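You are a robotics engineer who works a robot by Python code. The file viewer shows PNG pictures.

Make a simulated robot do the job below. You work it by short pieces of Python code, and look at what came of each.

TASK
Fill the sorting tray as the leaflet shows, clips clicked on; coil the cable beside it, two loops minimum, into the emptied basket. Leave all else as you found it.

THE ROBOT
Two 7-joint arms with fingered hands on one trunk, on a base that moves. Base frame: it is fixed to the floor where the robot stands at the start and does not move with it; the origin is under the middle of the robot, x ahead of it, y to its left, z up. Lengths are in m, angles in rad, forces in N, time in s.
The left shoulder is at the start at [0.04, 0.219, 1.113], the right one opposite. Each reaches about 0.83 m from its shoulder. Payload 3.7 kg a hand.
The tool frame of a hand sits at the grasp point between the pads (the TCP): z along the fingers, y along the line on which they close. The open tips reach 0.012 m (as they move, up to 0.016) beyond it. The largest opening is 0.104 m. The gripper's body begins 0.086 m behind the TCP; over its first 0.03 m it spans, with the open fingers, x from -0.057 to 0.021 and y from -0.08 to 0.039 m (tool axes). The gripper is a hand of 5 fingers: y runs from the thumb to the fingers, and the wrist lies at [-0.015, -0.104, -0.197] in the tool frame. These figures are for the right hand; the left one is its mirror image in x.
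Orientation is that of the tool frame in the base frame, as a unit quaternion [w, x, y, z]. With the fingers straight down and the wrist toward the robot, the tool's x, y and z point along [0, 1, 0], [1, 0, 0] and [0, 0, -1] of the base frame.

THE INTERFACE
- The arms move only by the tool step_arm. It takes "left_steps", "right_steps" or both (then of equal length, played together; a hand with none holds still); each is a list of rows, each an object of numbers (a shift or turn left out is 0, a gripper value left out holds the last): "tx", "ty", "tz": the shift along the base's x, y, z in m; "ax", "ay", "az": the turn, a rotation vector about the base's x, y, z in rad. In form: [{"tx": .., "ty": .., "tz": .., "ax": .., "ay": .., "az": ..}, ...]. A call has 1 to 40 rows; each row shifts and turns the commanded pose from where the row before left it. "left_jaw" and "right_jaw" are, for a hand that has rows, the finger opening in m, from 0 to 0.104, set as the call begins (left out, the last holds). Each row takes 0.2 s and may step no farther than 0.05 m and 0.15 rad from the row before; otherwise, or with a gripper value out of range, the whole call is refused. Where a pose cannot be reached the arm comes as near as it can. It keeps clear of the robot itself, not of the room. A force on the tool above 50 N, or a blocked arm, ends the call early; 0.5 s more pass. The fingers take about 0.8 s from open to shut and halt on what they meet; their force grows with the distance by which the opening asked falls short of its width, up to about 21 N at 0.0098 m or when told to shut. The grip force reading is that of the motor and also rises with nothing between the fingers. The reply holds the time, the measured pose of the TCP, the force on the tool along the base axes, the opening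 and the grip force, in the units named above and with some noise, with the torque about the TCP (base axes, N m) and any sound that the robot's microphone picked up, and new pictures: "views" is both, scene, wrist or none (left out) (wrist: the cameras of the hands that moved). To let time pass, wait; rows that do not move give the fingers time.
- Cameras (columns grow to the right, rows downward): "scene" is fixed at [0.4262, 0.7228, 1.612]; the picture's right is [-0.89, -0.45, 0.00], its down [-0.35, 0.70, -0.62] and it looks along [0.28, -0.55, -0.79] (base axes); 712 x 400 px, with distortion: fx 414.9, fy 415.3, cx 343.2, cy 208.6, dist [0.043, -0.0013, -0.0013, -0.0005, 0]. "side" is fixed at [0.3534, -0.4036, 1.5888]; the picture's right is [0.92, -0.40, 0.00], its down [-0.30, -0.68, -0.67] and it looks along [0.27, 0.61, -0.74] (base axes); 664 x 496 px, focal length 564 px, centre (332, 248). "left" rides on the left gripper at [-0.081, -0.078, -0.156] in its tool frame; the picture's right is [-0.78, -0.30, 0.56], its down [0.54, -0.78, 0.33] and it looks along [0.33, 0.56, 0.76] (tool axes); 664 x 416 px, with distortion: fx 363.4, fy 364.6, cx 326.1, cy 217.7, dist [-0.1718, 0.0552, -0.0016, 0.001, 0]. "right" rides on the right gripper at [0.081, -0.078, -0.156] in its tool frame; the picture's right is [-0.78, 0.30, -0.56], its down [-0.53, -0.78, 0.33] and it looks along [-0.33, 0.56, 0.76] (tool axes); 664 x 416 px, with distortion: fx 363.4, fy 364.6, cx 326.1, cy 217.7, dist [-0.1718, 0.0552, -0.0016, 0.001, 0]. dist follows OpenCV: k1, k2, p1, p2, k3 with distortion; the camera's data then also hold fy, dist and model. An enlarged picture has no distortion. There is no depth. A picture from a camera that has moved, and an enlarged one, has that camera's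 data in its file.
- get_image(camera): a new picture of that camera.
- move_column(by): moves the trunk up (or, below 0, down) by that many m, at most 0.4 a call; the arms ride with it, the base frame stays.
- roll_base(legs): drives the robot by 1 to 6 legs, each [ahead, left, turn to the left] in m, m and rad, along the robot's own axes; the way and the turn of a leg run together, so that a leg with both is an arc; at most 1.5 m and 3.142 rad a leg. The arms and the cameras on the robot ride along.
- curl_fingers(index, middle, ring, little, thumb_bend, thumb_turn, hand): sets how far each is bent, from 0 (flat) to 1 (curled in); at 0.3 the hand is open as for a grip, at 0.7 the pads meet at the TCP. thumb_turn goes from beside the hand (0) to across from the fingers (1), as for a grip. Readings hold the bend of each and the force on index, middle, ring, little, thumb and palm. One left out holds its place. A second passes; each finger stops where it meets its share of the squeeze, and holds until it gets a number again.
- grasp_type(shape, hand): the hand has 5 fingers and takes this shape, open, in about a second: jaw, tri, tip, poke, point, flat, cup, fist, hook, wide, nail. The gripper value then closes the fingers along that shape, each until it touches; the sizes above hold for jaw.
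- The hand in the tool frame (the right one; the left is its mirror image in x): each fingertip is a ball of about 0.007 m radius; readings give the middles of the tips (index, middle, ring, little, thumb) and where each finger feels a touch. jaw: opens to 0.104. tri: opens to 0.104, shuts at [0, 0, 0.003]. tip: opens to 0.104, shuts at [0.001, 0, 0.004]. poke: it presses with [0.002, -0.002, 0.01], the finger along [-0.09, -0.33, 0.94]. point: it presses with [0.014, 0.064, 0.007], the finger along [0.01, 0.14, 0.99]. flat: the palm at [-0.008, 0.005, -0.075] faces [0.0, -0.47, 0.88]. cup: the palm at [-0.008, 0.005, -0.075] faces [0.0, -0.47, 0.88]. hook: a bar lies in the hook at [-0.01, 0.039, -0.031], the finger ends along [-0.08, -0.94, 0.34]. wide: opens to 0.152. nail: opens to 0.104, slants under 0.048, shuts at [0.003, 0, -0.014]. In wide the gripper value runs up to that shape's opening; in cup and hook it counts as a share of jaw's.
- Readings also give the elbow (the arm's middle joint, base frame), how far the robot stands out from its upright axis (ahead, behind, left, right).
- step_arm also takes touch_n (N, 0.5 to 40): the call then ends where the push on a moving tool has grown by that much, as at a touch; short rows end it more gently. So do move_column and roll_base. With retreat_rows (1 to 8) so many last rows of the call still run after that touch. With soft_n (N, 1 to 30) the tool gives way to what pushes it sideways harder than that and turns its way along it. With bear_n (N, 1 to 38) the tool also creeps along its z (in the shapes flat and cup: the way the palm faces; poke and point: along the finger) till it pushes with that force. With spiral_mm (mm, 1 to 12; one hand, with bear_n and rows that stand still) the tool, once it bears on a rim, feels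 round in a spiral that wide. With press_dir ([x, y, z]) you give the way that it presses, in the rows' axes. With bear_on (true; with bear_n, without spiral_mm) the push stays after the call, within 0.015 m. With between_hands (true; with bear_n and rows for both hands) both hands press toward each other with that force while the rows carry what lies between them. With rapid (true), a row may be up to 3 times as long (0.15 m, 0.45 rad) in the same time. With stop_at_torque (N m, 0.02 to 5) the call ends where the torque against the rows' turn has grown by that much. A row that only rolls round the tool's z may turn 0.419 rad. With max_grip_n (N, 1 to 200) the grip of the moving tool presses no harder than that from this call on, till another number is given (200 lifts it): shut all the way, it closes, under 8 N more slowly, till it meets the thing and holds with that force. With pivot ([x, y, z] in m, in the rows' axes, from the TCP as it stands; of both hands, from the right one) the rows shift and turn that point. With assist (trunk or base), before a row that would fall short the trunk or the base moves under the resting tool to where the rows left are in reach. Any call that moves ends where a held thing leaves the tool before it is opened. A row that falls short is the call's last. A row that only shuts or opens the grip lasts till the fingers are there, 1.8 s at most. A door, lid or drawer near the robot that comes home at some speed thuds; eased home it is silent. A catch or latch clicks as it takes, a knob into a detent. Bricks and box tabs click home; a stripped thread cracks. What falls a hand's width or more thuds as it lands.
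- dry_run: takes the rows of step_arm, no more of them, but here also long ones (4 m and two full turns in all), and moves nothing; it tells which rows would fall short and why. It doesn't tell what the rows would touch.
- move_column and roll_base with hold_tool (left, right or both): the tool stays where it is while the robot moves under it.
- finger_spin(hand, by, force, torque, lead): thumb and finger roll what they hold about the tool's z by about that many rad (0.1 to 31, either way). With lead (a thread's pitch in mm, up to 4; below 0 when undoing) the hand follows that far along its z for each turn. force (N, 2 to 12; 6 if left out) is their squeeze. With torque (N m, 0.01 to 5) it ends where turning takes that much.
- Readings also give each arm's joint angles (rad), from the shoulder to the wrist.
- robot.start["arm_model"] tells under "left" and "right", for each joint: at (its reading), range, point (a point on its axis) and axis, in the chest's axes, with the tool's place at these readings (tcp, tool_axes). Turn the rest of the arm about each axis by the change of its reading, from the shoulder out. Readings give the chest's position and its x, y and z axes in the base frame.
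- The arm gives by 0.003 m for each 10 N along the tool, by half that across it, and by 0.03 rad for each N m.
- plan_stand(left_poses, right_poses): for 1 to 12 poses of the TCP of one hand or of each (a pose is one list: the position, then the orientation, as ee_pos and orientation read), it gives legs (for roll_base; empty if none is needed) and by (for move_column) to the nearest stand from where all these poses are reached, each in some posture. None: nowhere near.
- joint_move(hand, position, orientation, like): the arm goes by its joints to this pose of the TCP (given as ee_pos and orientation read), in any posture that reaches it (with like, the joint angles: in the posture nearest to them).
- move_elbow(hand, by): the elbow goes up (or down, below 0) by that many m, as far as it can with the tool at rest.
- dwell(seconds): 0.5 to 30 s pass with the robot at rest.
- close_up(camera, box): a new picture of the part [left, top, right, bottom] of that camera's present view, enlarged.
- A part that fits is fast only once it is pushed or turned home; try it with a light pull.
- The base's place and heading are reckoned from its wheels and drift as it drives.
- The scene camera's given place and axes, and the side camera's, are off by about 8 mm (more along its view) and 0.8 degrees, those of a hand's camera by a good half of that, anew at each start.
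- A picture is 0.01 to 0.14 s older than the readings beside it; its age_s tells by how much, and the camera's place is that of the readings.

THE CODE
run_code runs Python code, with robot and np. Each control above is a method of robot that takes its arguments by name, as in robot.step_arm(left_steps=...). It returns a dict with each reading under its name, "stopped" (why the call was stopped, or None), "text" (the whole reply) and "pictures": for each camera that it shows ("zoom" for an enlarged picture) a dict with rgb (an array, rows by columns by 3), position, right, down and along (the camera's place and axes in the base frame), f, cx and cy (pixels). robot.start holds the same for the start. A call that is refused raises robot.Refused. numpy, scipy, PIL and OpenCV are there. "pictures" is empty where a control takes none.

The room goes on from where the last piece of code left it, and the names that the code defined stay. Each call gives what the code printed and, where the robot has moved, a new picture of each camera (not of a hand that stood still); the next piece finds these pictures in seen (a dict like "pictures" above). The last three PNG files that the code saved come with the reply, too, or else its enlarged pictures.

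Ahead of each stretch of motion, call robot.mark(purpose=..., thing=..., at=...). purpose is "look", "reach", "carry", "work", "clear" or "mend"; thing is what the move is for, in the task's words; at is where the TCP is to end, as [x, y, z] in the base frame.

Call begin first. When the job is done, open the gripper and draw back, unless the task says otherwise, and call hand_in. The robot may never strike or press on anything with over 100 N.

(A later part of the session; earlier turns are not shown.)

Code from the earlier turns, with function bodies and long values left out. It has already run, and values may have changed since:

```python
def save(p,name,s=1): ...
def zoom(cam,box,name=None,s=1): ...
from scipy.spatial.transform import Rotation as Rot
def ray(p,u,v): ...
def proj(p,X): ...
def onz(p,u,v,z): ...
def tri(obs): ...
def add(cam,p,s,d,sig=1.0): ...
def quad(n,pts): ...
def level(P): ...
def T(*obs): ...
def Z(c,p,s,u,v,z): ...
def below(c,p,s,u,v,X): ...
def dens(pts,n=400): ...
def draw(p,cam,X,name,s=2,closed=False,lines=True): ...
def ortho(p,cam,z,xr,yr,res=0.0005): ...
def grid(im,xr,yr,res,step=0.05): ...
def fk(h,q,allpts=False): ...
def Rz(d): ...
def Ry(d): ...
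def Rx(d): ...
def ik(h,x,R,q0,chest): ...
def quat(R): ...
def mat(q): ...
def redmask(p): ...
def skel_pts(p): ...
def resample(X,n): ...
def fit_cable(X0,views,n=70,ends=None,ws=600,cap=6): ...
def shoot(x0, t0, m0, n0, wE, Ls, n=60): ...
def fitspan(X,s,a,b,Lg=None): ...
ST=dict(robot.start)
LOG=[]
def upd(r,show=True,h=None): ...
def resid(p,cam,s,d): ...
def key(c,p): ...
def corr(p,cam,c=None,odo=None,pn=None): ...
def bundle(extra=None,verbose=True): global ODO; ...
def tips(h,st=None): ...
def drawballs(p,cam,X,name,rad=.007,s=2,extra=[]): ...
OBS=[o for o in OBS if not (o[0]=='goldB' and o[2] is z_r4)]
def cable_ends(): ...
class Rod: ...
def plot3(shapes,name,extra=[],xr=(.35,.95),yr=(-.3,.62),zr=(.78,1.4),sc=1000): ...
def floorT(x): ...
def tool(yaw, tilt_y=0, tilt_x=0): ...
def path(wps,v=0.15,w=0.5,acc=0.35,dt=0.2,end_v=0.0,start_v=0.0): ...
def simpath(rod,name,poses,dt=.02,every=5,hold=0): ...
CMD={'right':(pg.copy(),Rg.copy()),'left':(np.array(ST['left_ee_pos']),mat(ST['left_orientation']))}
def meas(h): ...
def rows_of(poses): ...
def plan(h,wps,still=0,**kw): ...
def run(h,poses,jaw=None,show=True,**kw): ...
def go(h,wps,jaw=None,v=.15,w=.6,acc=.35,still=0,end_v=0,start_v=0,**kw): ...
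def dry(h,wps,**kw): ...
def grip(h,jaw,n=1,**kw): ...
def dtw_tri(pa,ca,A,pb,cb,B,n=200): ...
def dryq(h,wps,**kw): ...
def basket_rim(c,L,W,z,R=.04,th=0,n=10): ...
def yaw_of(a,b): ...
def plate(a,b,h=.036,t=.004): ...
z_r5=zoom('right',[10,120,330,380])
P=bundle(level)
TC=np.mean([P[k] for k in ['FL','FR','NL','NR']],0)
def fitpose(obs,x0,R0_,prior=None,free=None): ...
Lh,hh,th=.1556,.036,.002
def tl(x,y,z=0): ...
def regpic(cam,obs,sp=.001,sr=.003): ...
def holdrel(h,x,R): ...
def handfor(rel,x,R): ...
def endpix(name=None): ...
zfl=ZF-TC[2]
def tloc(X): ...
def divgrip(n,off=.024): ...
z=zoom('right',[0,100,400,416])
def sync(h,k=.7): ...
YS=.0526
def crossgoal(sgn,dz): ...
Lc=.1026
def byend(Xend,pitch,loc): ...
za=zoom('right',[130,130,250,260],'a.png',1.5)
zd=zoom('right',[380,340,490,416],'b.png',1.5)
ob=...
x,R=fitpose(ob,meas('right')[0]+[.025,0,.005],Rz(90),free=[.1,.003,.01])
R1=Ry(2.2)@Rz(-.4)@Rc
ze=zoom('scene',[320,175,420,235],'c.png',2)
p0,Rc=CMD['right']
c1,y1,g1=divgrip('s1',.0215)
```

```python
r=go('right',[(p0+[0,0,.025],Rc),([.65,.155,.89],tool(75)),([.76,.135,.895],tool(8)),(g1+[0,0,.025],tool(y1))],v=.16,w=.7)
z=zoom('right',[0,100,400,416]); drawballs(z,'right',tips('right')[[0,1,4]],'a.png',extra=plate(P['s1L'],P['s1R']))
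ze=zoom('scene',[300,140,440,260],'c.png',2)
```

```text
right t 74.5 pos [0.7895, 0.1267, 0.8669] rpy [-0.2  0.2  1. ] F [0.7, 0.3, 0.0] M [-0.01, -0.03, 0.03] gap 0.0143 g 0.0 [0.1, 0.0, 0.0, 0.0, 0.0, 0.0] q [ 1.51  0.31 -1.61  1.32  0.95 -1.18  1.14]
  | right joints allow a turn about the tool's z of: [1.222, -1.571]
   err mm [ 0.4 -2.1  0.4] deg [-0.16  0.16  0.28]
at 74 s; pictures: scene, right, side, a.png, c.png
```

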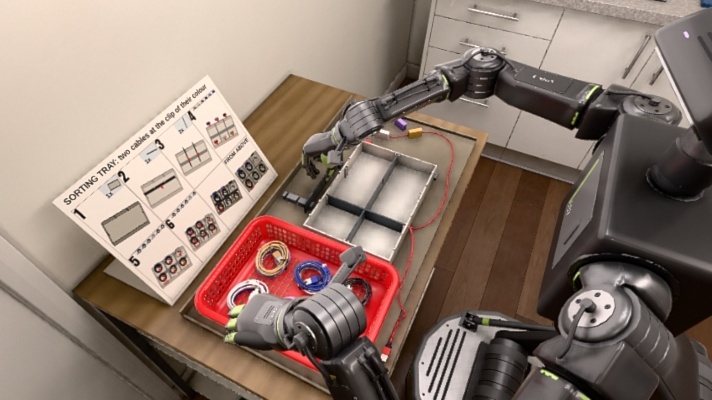

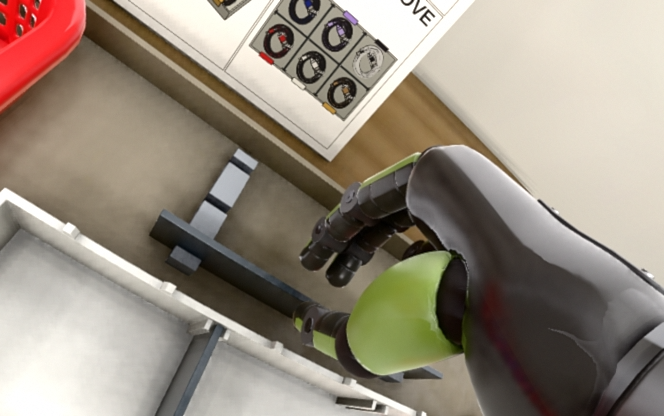

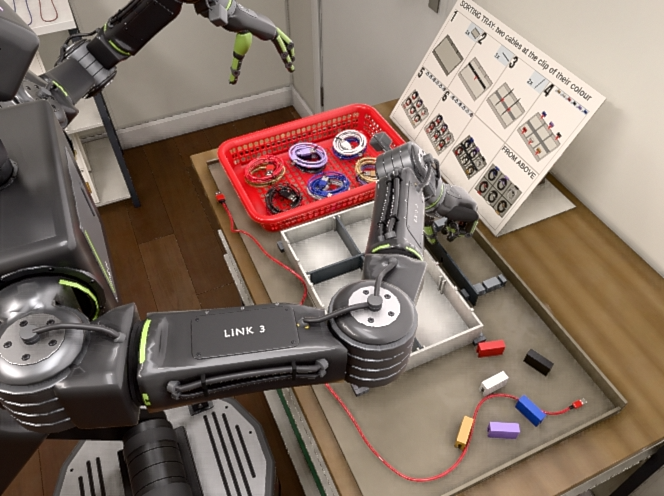

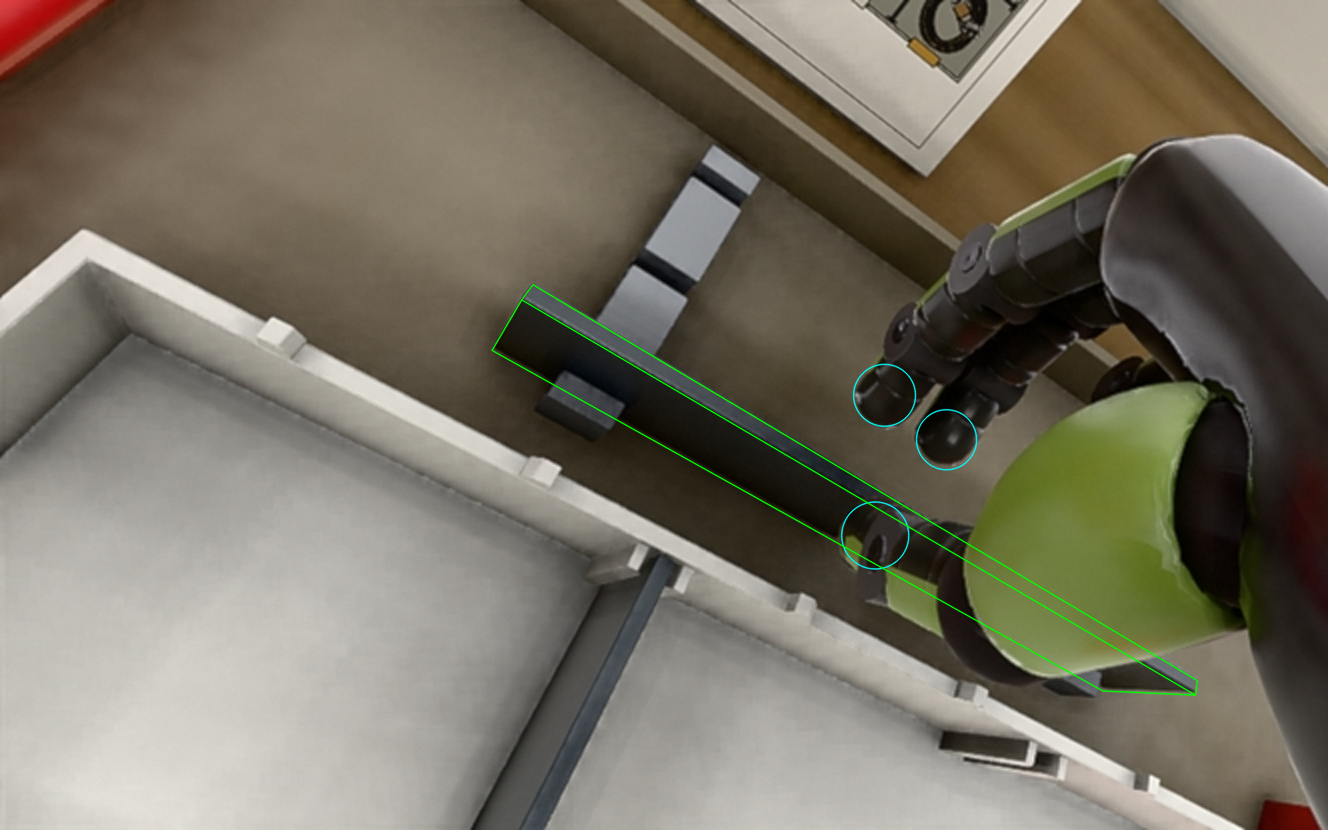

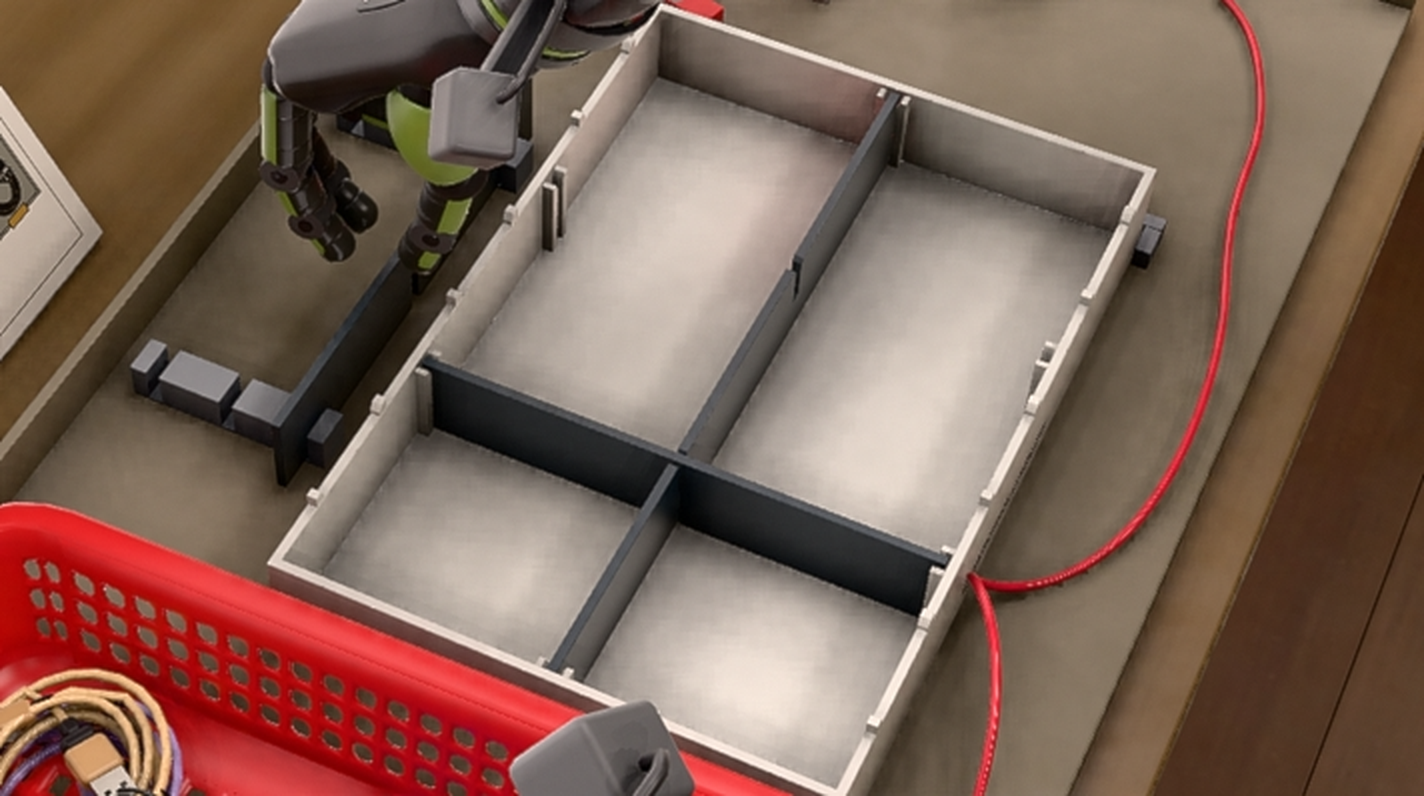

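```python
zz=zoom('scene',[345,195,385,225],'a.png',1.6); zy=zoom('right',[160,300,260,380],'b.png',1.6); zx=zoom('side',[295,240,375,290],'c.png',1.6)
```

```text
at 74 s; pictures: a.png, b.png, c.png
```

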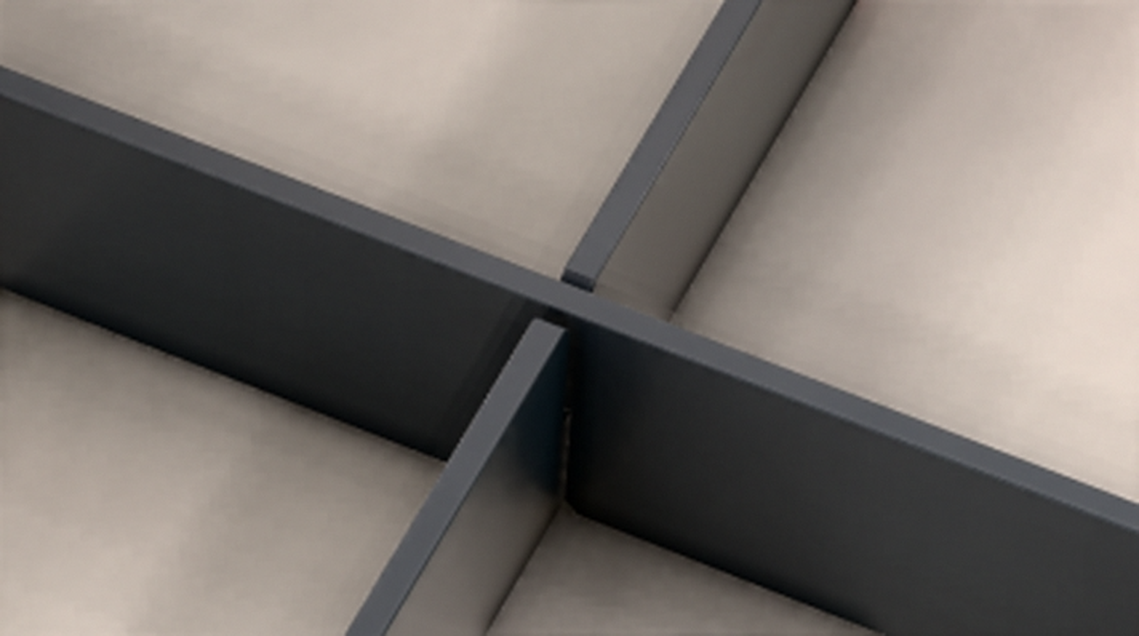

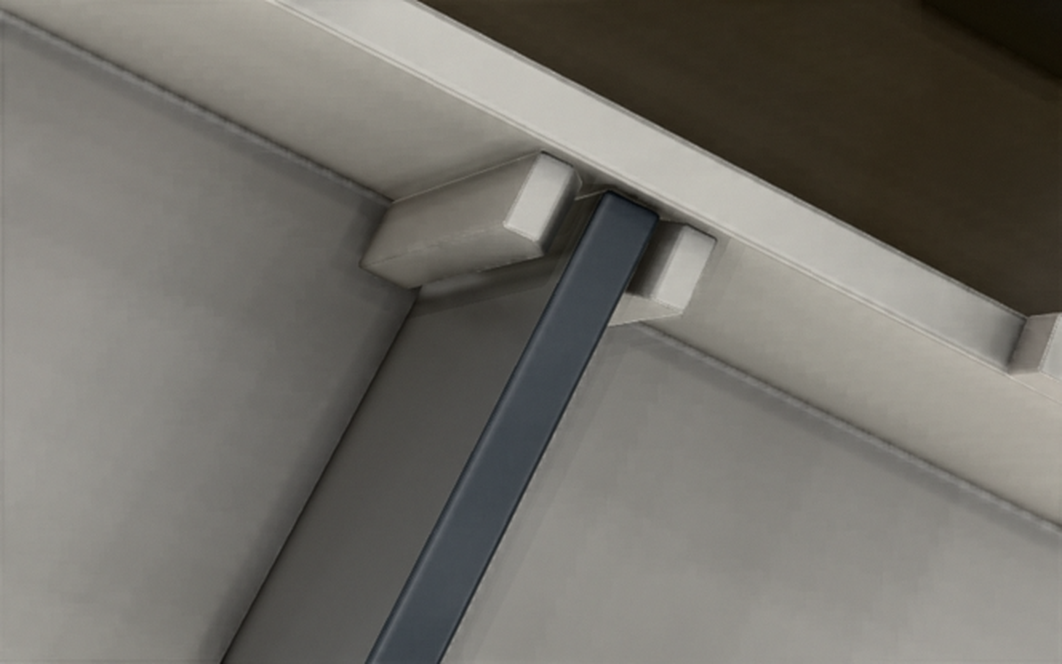

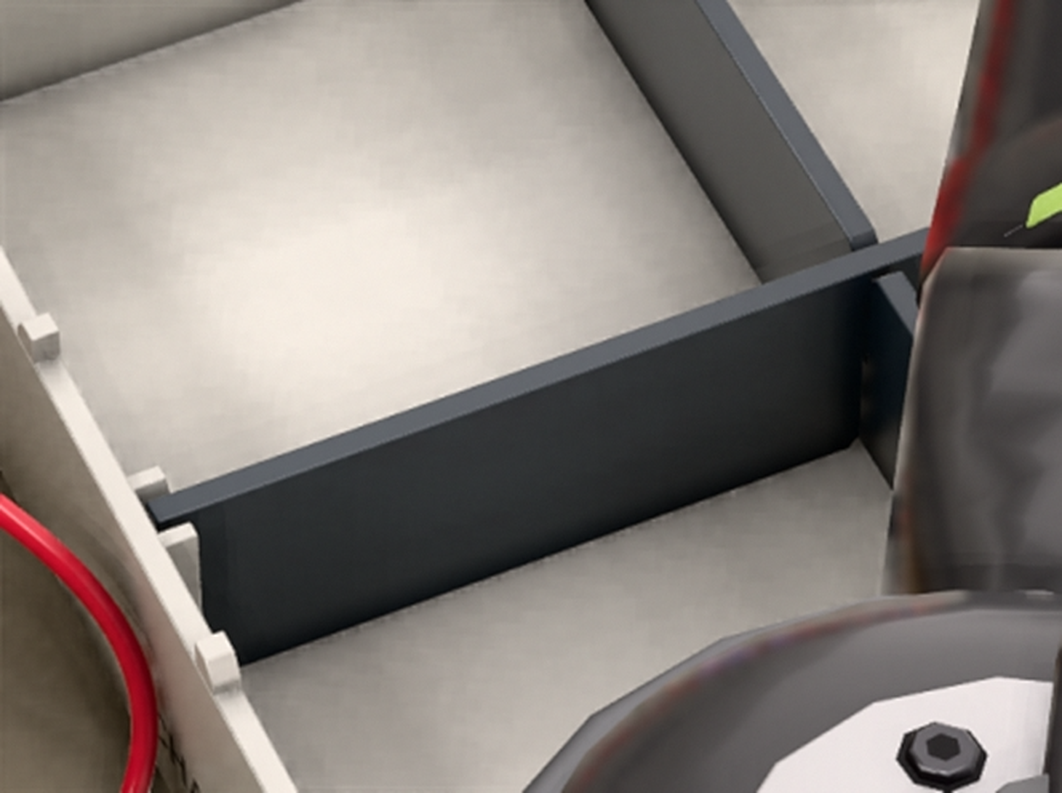

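```python
sync('right')
r=go('right',[(g1,tool(y1))],v=.05,still=1)
r=grip('right',0.0,n=3,max_grip_n=8); print(r['right_fingertips'])
if not r['stopped'] and r['right_grasp_force']>4:
    pm,Rm=meas('right'); rel=dict(t=Rm.T@(c1-pm),R=Rm.T@Rz(y1)@Rx(2.5)@Ry(2.0))
    hp=handfor(rel,*crossgoal(-1,hh+.009))
    robot.mark(purpose='carry',thing='the second cross divider',at=(hp[0]-[0,0,.046]).tolist())
    p0,Rc=CMD['right']
    w_=[(p0+[0,0,.03],Rc),(p0+[-.008,-.005,.066],Rc),([.715,.09,.918],tool(45)),(hp[0]+[.006,.002,.014],hp[1]),hp]
    d=dryq('right',w_); print(d)
    r=go('right',w_,v=.14,w=.7,still=2); print(r['right_fingertips'])
    za=zoom('right',[130,90,300,260],'a.png',2); zd=zoom('right',[380,340,490,416],'b.png',2); ze=zoom('scene',[335,145,435,205],'c.png',2)
```

```text
right t 75.8 pos [0.7896, 0.1288, 0.8439] rpy [-0.2  0.1  1. ] F [0.6, -0.7, 2.8] M [0.0, 0.08, 0.01] gap 0.0142 g 0.1 [0.1, 0.0, 0.0, 0.0, 3.1, 0.0] q [ 1.46  0.3  -1.62  1.31  0.91 -1.16  1.16]
  | right joints allow a turn about the tool's z of: [1.222, -1.571]
   err mm [ 0.5 -0.   2.4] deg [-0.24  0.08  0.28]
right t 77.2 pos [0.7876, 0.1293, 0.8424] rpy [-0.2  0.1  1. ] F [1.3, -0.3, -0.9] M [0.0, 0.0, 0.0] gap 0.0004 g 8.4 [3.7, 4.1, 0.0, 0.1, 6.7, 0.1] q [ 1.46  0.3  -1.62  1.32  0.9  -1.16  1.16]
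  | right joints allow a turn about the tool's z of: [1.222, -1.571]
   err mm [-1.5  0.5  0.9] deg [-0.24  0.08  0.28]
[[0.009, 0.007, 0.004], [-0.008, 0.0066, 0.0039], [-0.0244, -0.0075, -0.0606], [-0.036, -0.0083, -0.0657], [0.0001, -0.0083, 0.0031]]
every row is in reach
right t 81.2 pos [0.6293, 0.0533, 0.8908] rpy [-2.5 -1.8 90.8] F [0.9, 0.3, 0.4] M [-0.02, -0.03, -0.01] gap 0.0004 g 8.1 [3.5, 3.4, 0.0, 0.1, 7.0, 0.0] q [ 1.37  0.82 -1.36  1.72  1.88 -1.12 -0.82]
  | right joints allow a turn about the tool's z of: [3.316, -2.443]
   err mm [-0.8  1.5  0.2] deg [-0.09  0.22  0.  ]
[[0.0091, 0.0066, 0.0036], [-0.0087, 0.0055, 0.0039], [-0.0247, -0.0044, -0.0649], [-0.0368, -0.006, -0.0712], [0.0001, -0.0083, 0.0031]]
at 81 s; pictures: scene, right, side, a.png, b.png, c.png
```

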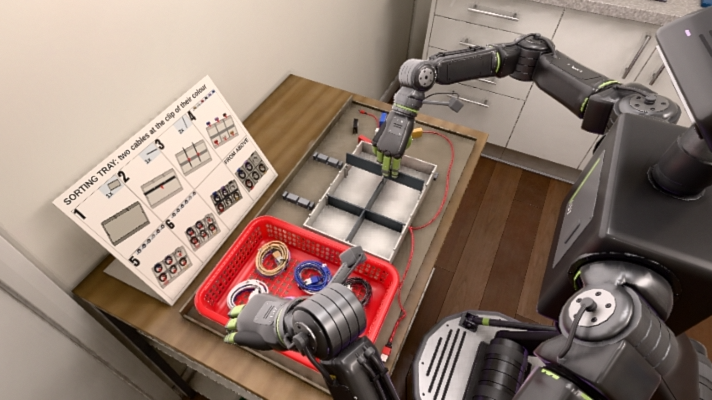

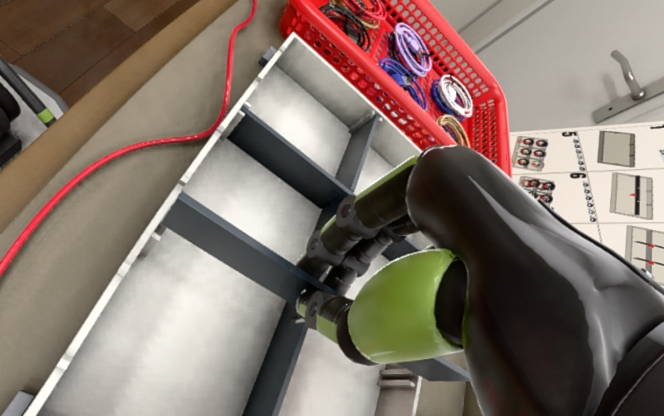

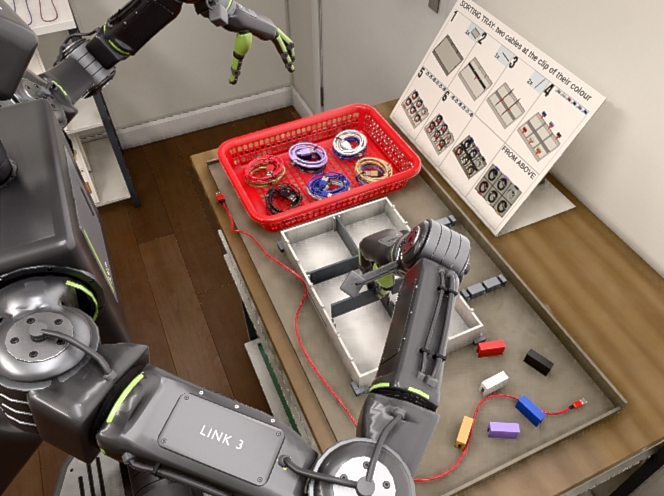

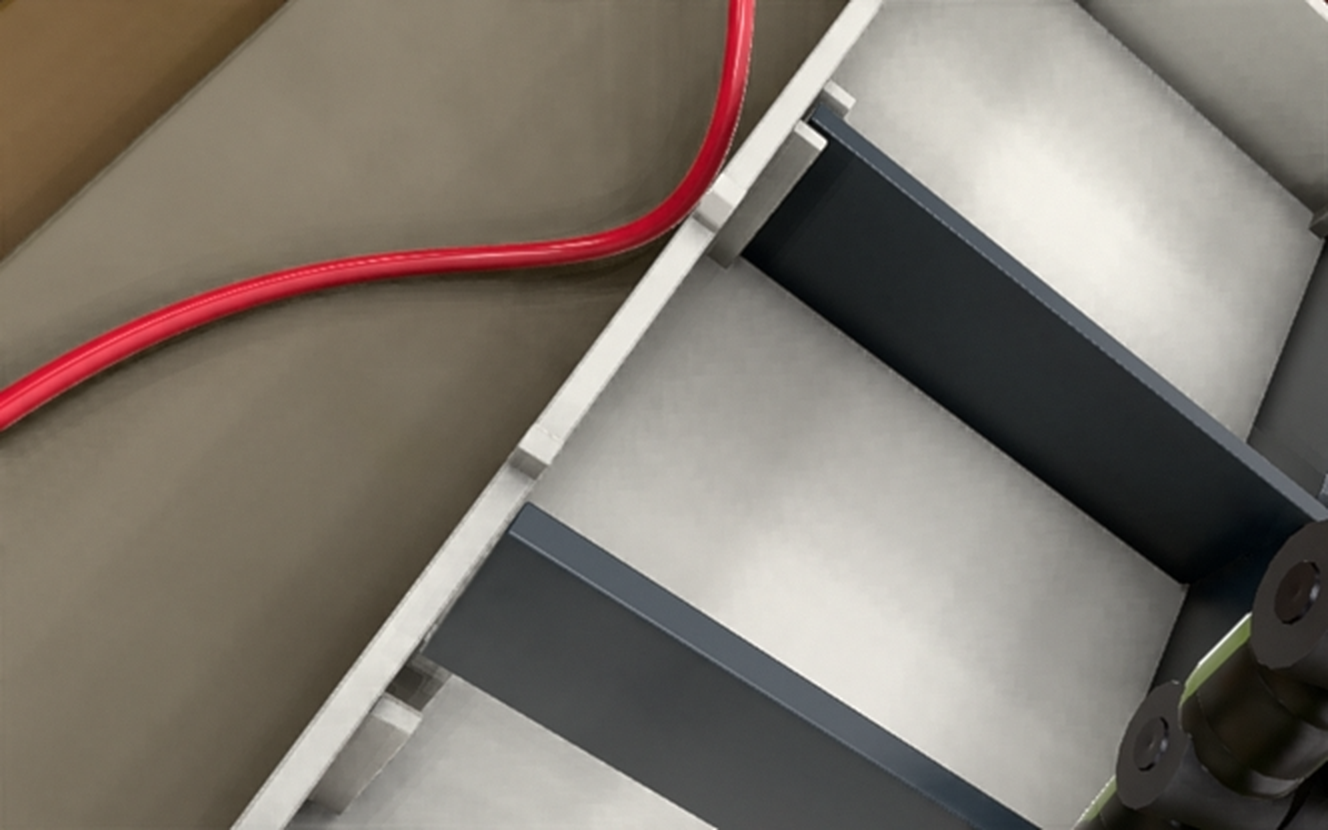

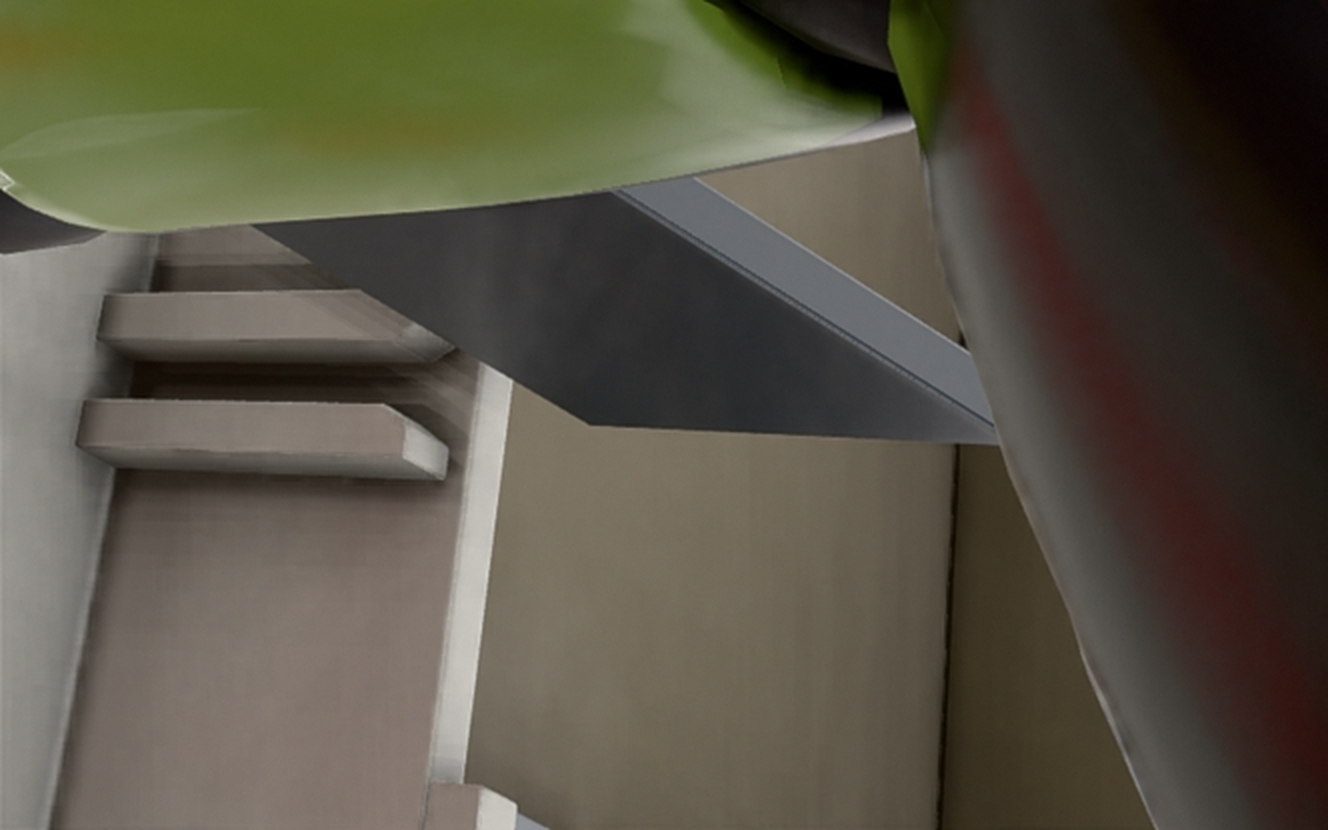

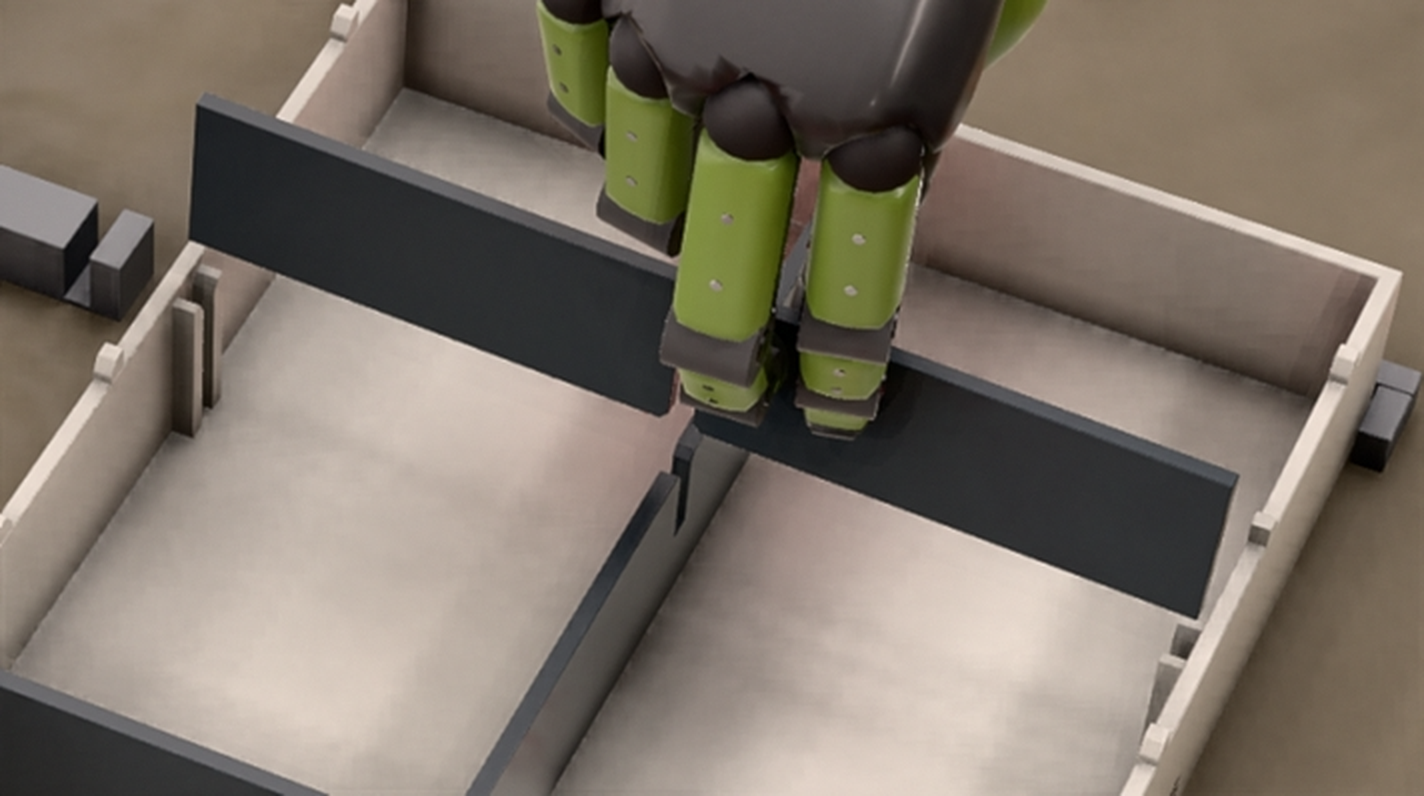

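```python
print('NR',tloc(Z('scene',ze,2,1402,272,TC[2])),tloc(P['NR']),'slot tops',tloc(Z('scene',ze,2,198,287,TC[2]-.0015)),tloc(Z('scene',ze,2,1181,645,TC[2]-.0015)))
regpic('right',[(zd,2,tl(.099,-YS,zfl),(91,369)),(za,2,tl(-.1055,-.0235,.005),(540,441)),(za,2,tl(-.1055,.0238,.005),(727,191))],sp=.0006,sr=.002)
ob=[('right',za,2,(th,Lc,0),(528,502)),('right',za,2,(-th,Lc,0),(509,531)),('right',za,2,(-th,Lc,-hh),(422,654)),('right',zd,2,(-th,-Lc,-hh),(590,425)),
('scene',ze,2,(th,-Lc,0),(196,106)),('scene',ze,2,(-th,-Lc,0),(205,93)),('scene',ze,2,(th,-Lc,-hh),(189,240)),('scene',ze,2,(th,Lc,0),(1231,489)),('scene',ze,2,(-th,Lc,0),(1239,476)),('scene',ze,2,(th,Lc,-hh),(1196,619))]
x,R=fitpose(ob,meas('right')[0]+[.025,0,.005],Rz(90),free=[.1,.003,.01])
print(x,Rot.from_matrix(R).as_euler('xyz',degrees=True),meas('right')[0],CMD['right'][0])
print('bottom ends',tloc(x+R@[0,Lc,-hh]),tloc(x+R@[0,-Lc,-hh]))
```

```text
NR [-107.6199 -160.6709    0.    ] [-107.3001 -160.6064    0.2874] slot tops [101.4454 -52.5995  -1.5   ] [-101.5569  -51.9071   -1.5   ]
pn [ 0.5  0.5 -0.1  0.2  1.  -1.1] res [-0.3  0.   0.8 -0.2 -0.1  0.1]
res [-0.  -0.6 -1.2 -0.5 -1.2 -0.  -0.2 -0.2  0.1 -0.7 -0.1  0.  -0.  -0.2 -1.5 -0.8 -2.2 -0.8 -2.  -0.1] scale [-0.1037  0.0017 -0.0107]
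[0.6512 0.052  0.8956] [-1.3152 -1.2146 90.5208] [0.6293 0.0533 0.8908] [0.6301 0.0518 0.8906]
bottom ends [-102.4514  -52.73      7.0364] [102.6944 -53.013   11.7453]
at 81 s; pictures: none, as the robot has not moved
```

```python
rel=holdrel('right',x,R); near=(0,Lc,-hh)
w_=[handfor(rel,*byend(tl(-.1022,-YS,.002),-1.0,near)),handfor(rel,*byend(tl(-.1023,-YS,-.003),-.9,near)),handfor(rel,*byend(tl(-.1026,-YS,-.009),-.3,near))]
robot.mark(purpose='work',thing='the second cross divider',at=[0.63,0.052,0.842])
r=go('right',w_,v=.016,w=.08,still=1)
ze=zoom('scene',[335,150,435,210],'c.png',2)
```

```text
right t 82.8 pos [0.6289, 0.0539, 0.8724] rpy [-1.8 -0.3 90.9] F [-0.1, 0.0, -0.2] M [0.01, 0.02, -0.03] gap 0.0004 g 8.5 [3.5, 3.5, 0.1, 0.0, 6.9, 0.0] q [ 1.35  0.8  -1.38  1.7   1.85 -1.12 -0.82]
  | right joints allow a turn about the tool's z of: [3.316, -2.443]
   err mm [-1.6  1.2 -0.8] deg [-0.37 -0.11  0.04]
at 83 s; pictures: scene, right, side, c.png
```

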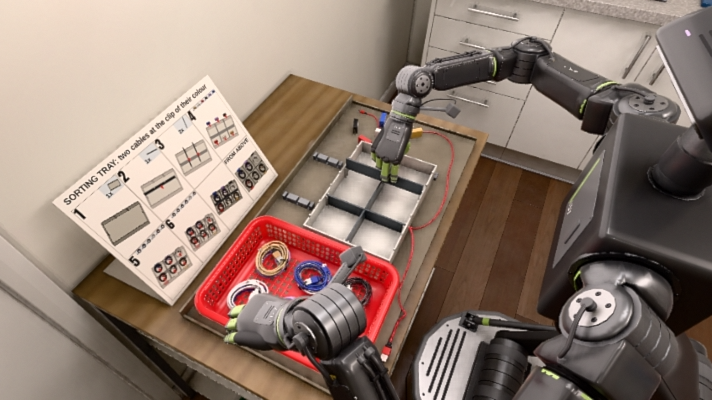

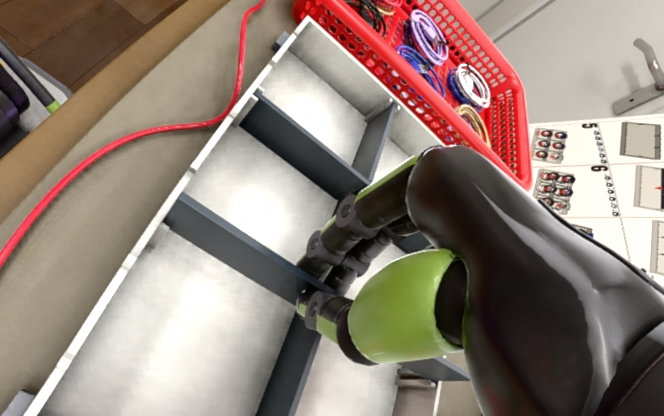

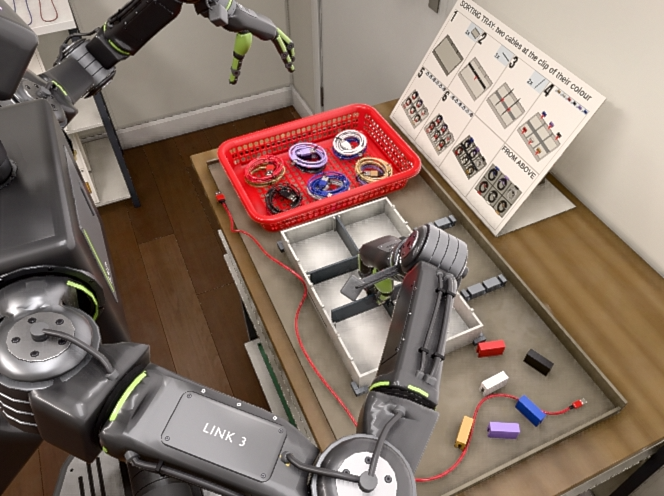

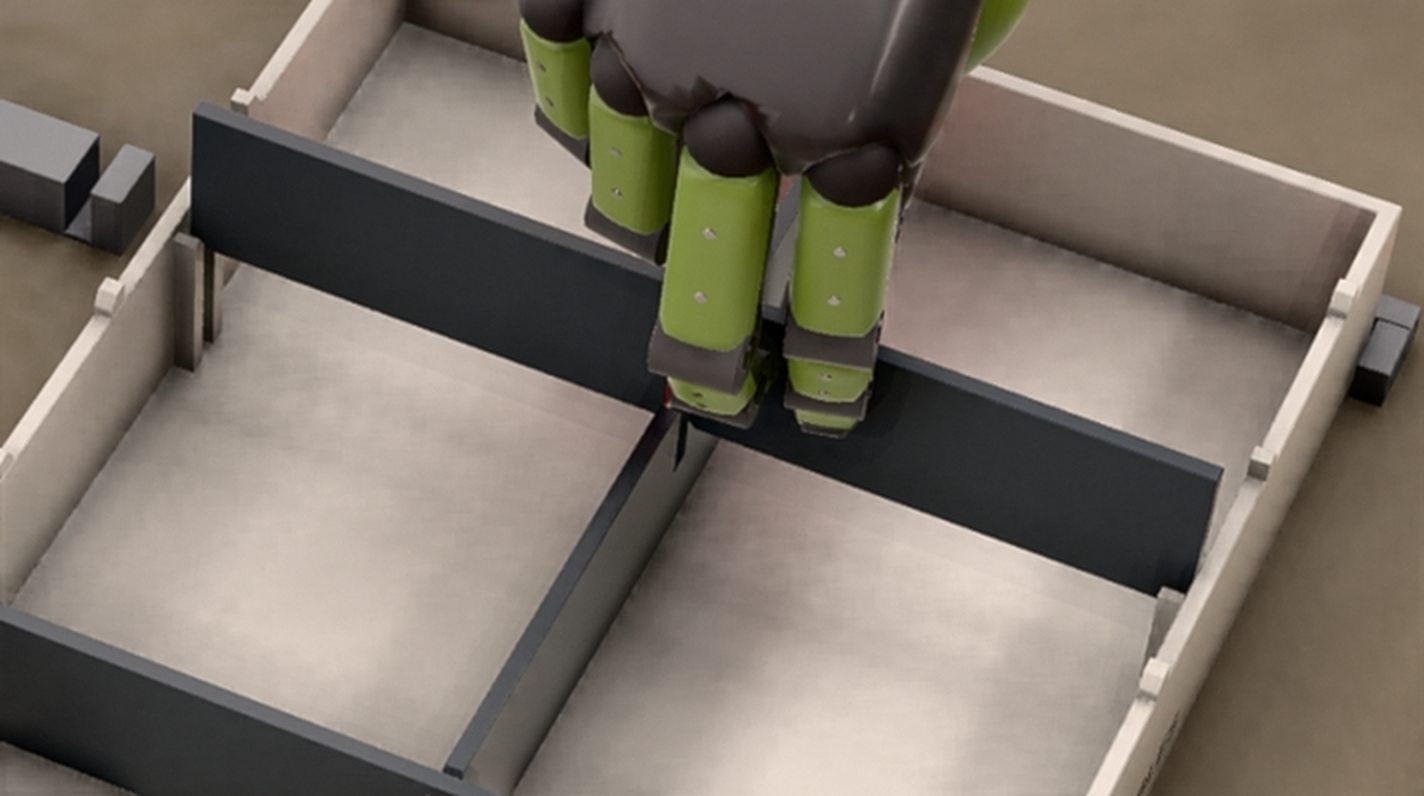

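```python
p0,Rc=CMD['right']
r=go('right',[(p0+[0.0003,0,-.036],Rc)],v=.025,touch_n=3.5)
ze=zoom('scene',[335,155,435,215],'c.png',2)
l37=[l for l in LOG if abs(l['clock']-37.3)<.06][-1]; pm,Rm=np.array(l37['right_ee_pos']),mat(l37['right_orientation'])
zs37=[o[2] for o in OBS if o[0]=='ti2' and o[1]=='scene'][0]
for nm,a,b in [('DIP',(435,407),(1103,330)),('PIP',(398,338),(1190,243)),('thumbIP',(614,430),(1062,612))]:
    X,e=T(('scene',zs37,1.6,*a),('right',z_r5,2,*b)); print(nm,Rm.T@(X-pm),e)
CL={}
for c in ['red','black','white','blue','purple','gold']:
    Q=np.array([P[c+l] for l in 'ABCD']); d=(Q[1]-Q[0]+Q[2]-Q[3])/2 if c!='gold' else (Q[3]-Q[0]+Q[2]-Q[1])/2
    a=np.degrees(np.arctan2(d[1],d[0]))+90; a=(a+70)%180-70; CL[c]=(Q.mean(0),a); print(c,Q.mean(0),round(a,1),np.linalg.norm(d))
```

```text
right t 85.0 pos [0.6295, 0.0533, 0.8435] rpy [-1.6 -0.7 91.2] F [-0.3, 1.0, 1.0] M [0.06, 0.0, 0.0] gap 0.0007 g 7.7 [4.1, 3.7, 0.0, 0.0, 7.7, 0.0] q [ 1.31  0.8  -1.42  1.67  1.85 -1.06 -0.86]
STOPPED stopped in row 8 (right hand): the force on the tool changed by as much as was asked; the commanded pose now lies on the row's line, as far along as the tool got
  | right joints allow a turn about the tool's z of: [3.316, -2.443]
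  | stopped in row 8 (right hand): the force on the tool changed by as much as was asked; the commanded pose now lies on the row's line, as far along as the tool got
DIP [ 0.0172  0.023  -0.0122] [0.0004922251285961464, 0.0004922251285960587]
PIP [ 0.0176  0.032  -0.0341] [0.0004337121888503381, 0.00043371218885012407]
thumbIP [ 0.0102 -0.0285 -0.0205] [0.000616596667272575, 0.0006165966672725218]
red [ 0.7622 -0.0801  0.8322] 74.2 0.03960919824147105
black [ 0.8158 -0.1303  0.8319] 23.1 0.038999487343248866
white [ 0.7322 -0.1325  0.8321] 93.9 0.03965090965231324
blue [ 0.7553 -0.1903  0.832 ] 13.8 0.03927981802324477
purple [ 0.7022 -0.1989  0.832 ] 62.5 0.039447511896723464
gold [ 0.6498 -0.1797  0.832 ] -48.9 0.039795906932211814
at 85 s; pictures: scene, right, side, c.png
```

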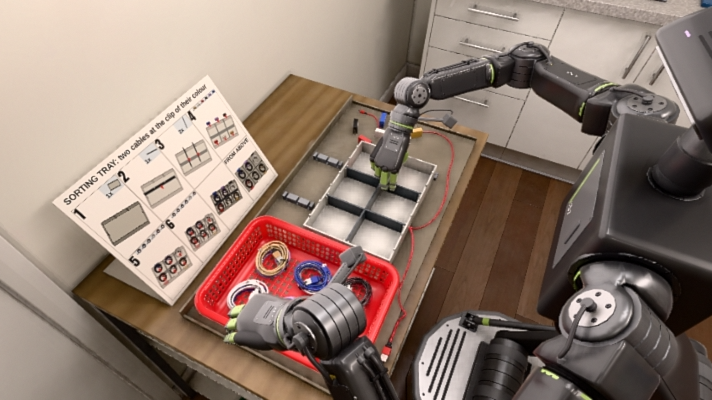

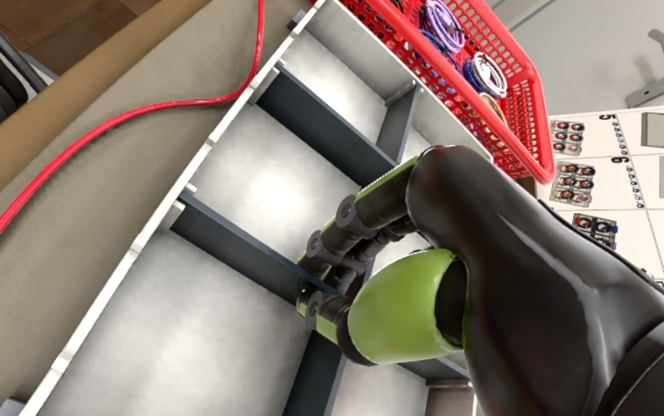

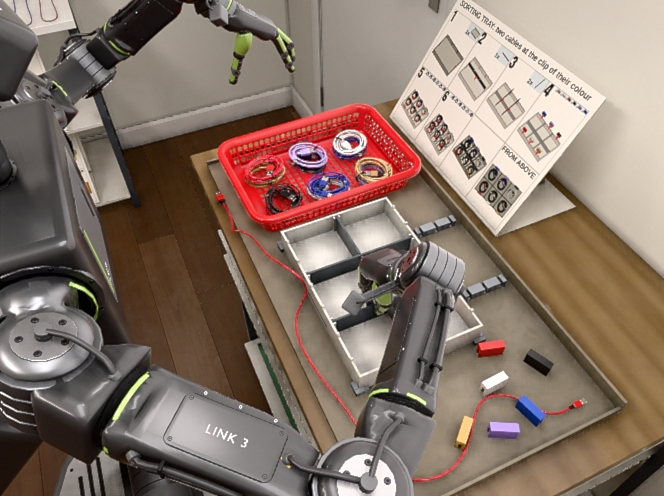

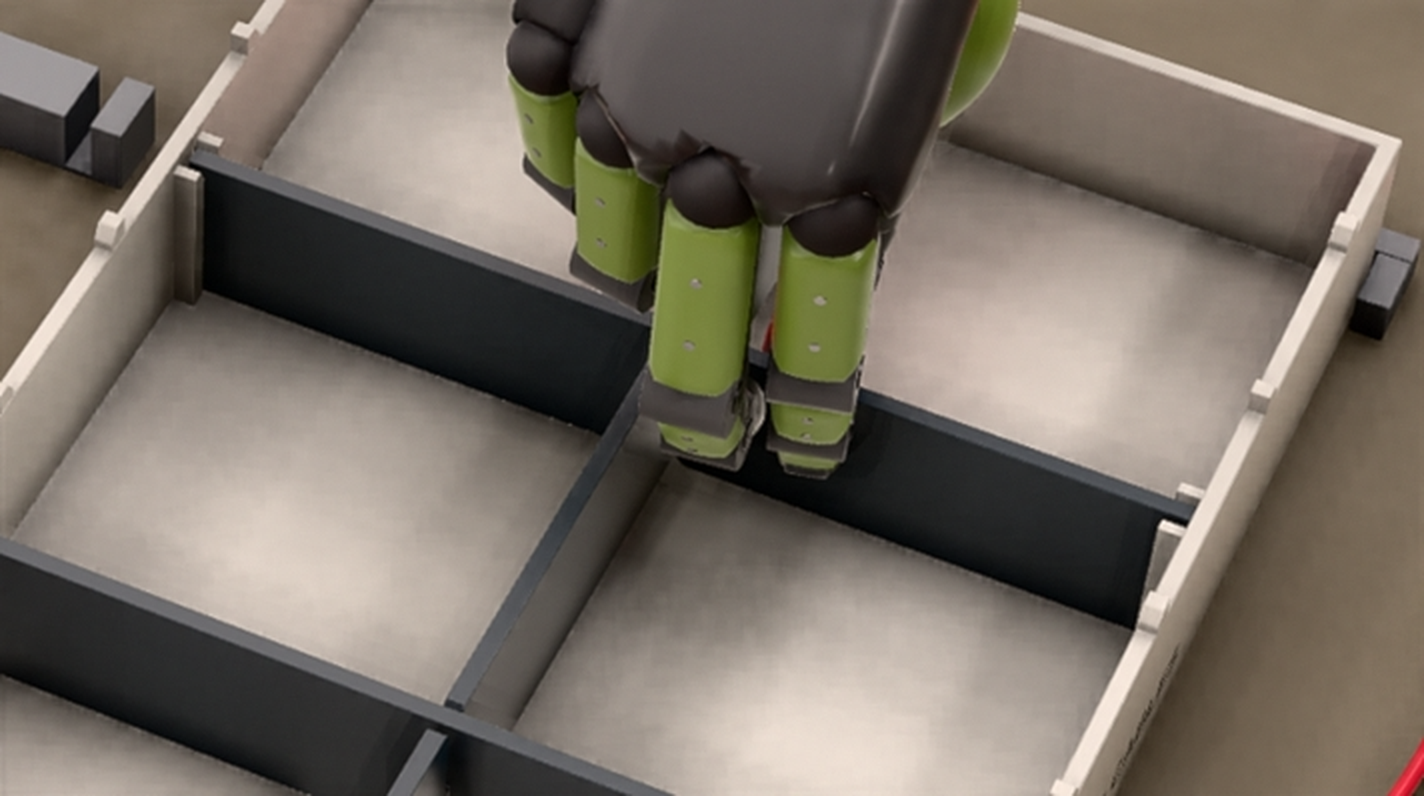

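```python
SEAT=dict(blue=(.1054,.1056),purple=(.1054,0),black=(.1054,-.1056),red=(-.1054,.1056),white=(-.1054,0),gold=(-.1054,-.1056))
p0,Rc=CMD['right']
def clipgrip(c,tilt=0,off=0):
    x,a=CL[c]; return x+Rz(a)@[.0003,off,-.004],tool(a,tilt)
for tilt in (0,-8):
    g,Rg=clipgrip('white',tilt)
    w_=[(p0+[0,0,.025],Rc),([.65,.01,.89],tool(92)),([.715,-.11,.888],Rg),(g+[0,0,.022],Rg)]
    print(tilt,dryq('right',w_+[(g,Rg)]),ik('right',g,Rg,ST['right_joint angles'],np.array(ST['chest position']))[0])
g,Rg=clipgrip('white',0); w_=[(p0+[0,0,.025],Rc),([.65,.01,.89],tool(92)),([.715,-.11,.888],Rg),(g+[0,0,.022],Rg)]
def clipbox(x,R):
    a,b,h=.006,.0197,.0225; T_=np.array([[a,b,0],[a,-b,0],[-a,-b,0],[-a,b,0],[a,b,0]]); B_=T_-[0,0,h]
    return [T_@R.T+x,B_@R.T+x]+[np.array([t,u])@R.T+x for t,u in zip(T_[:4],B_[:4])]
if dryq('right',w_+[(g,Rg)]).startswith('every'):
    robot.mark(purpose='clear',thing='the second cross divider',at=[p0[0],p0[1],0.87])
    r=grip('right',0.014,n=2,show=False)
    robot.mark(purpose='reach',thing='the white clip',at=g.tolist())
    r=go('right',w_,jaw=.022,v=.16)
    z=zoom('right',[200,220,440,416]); drawballs(z,'right',tips('right')[[0,1,4]],'a.png',s=1.5,extra=clipbox(CL['white'][0],Rz(CL['white'][1])))
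```

```text
0 every row is in reach [ 1.2474  0.6334 -1.0772  0.7191  1.8229 -1.5948 -1.6096]
-8 every row is in reach [ 1.1522  0.7452 -0.9983  0.9573  1.8049 -1.467  -1.5899]
right t 89.3 pos [0.7321, -0.1339, 0.8494] rpy [ 0.   0.  93.6] F [0.5, -0.2, 0.5] M [0.0, 0.03, -0.03] gap 0.0235 g 0.1 [0.0, 0.1, 0.0, 0.0, 0.0, 0.1] q [ 1.35  0.69 -1.28  0.77  2.   -1.55 -1.59]
  | right joints allow a turn about the tool's z of: [4.189, -0.349]
   err mm [-0.  -1.7 -0.7] deg [ 0.   -0.   -0.33]
at 89 s; pictures: scene, right, side, a.png
```

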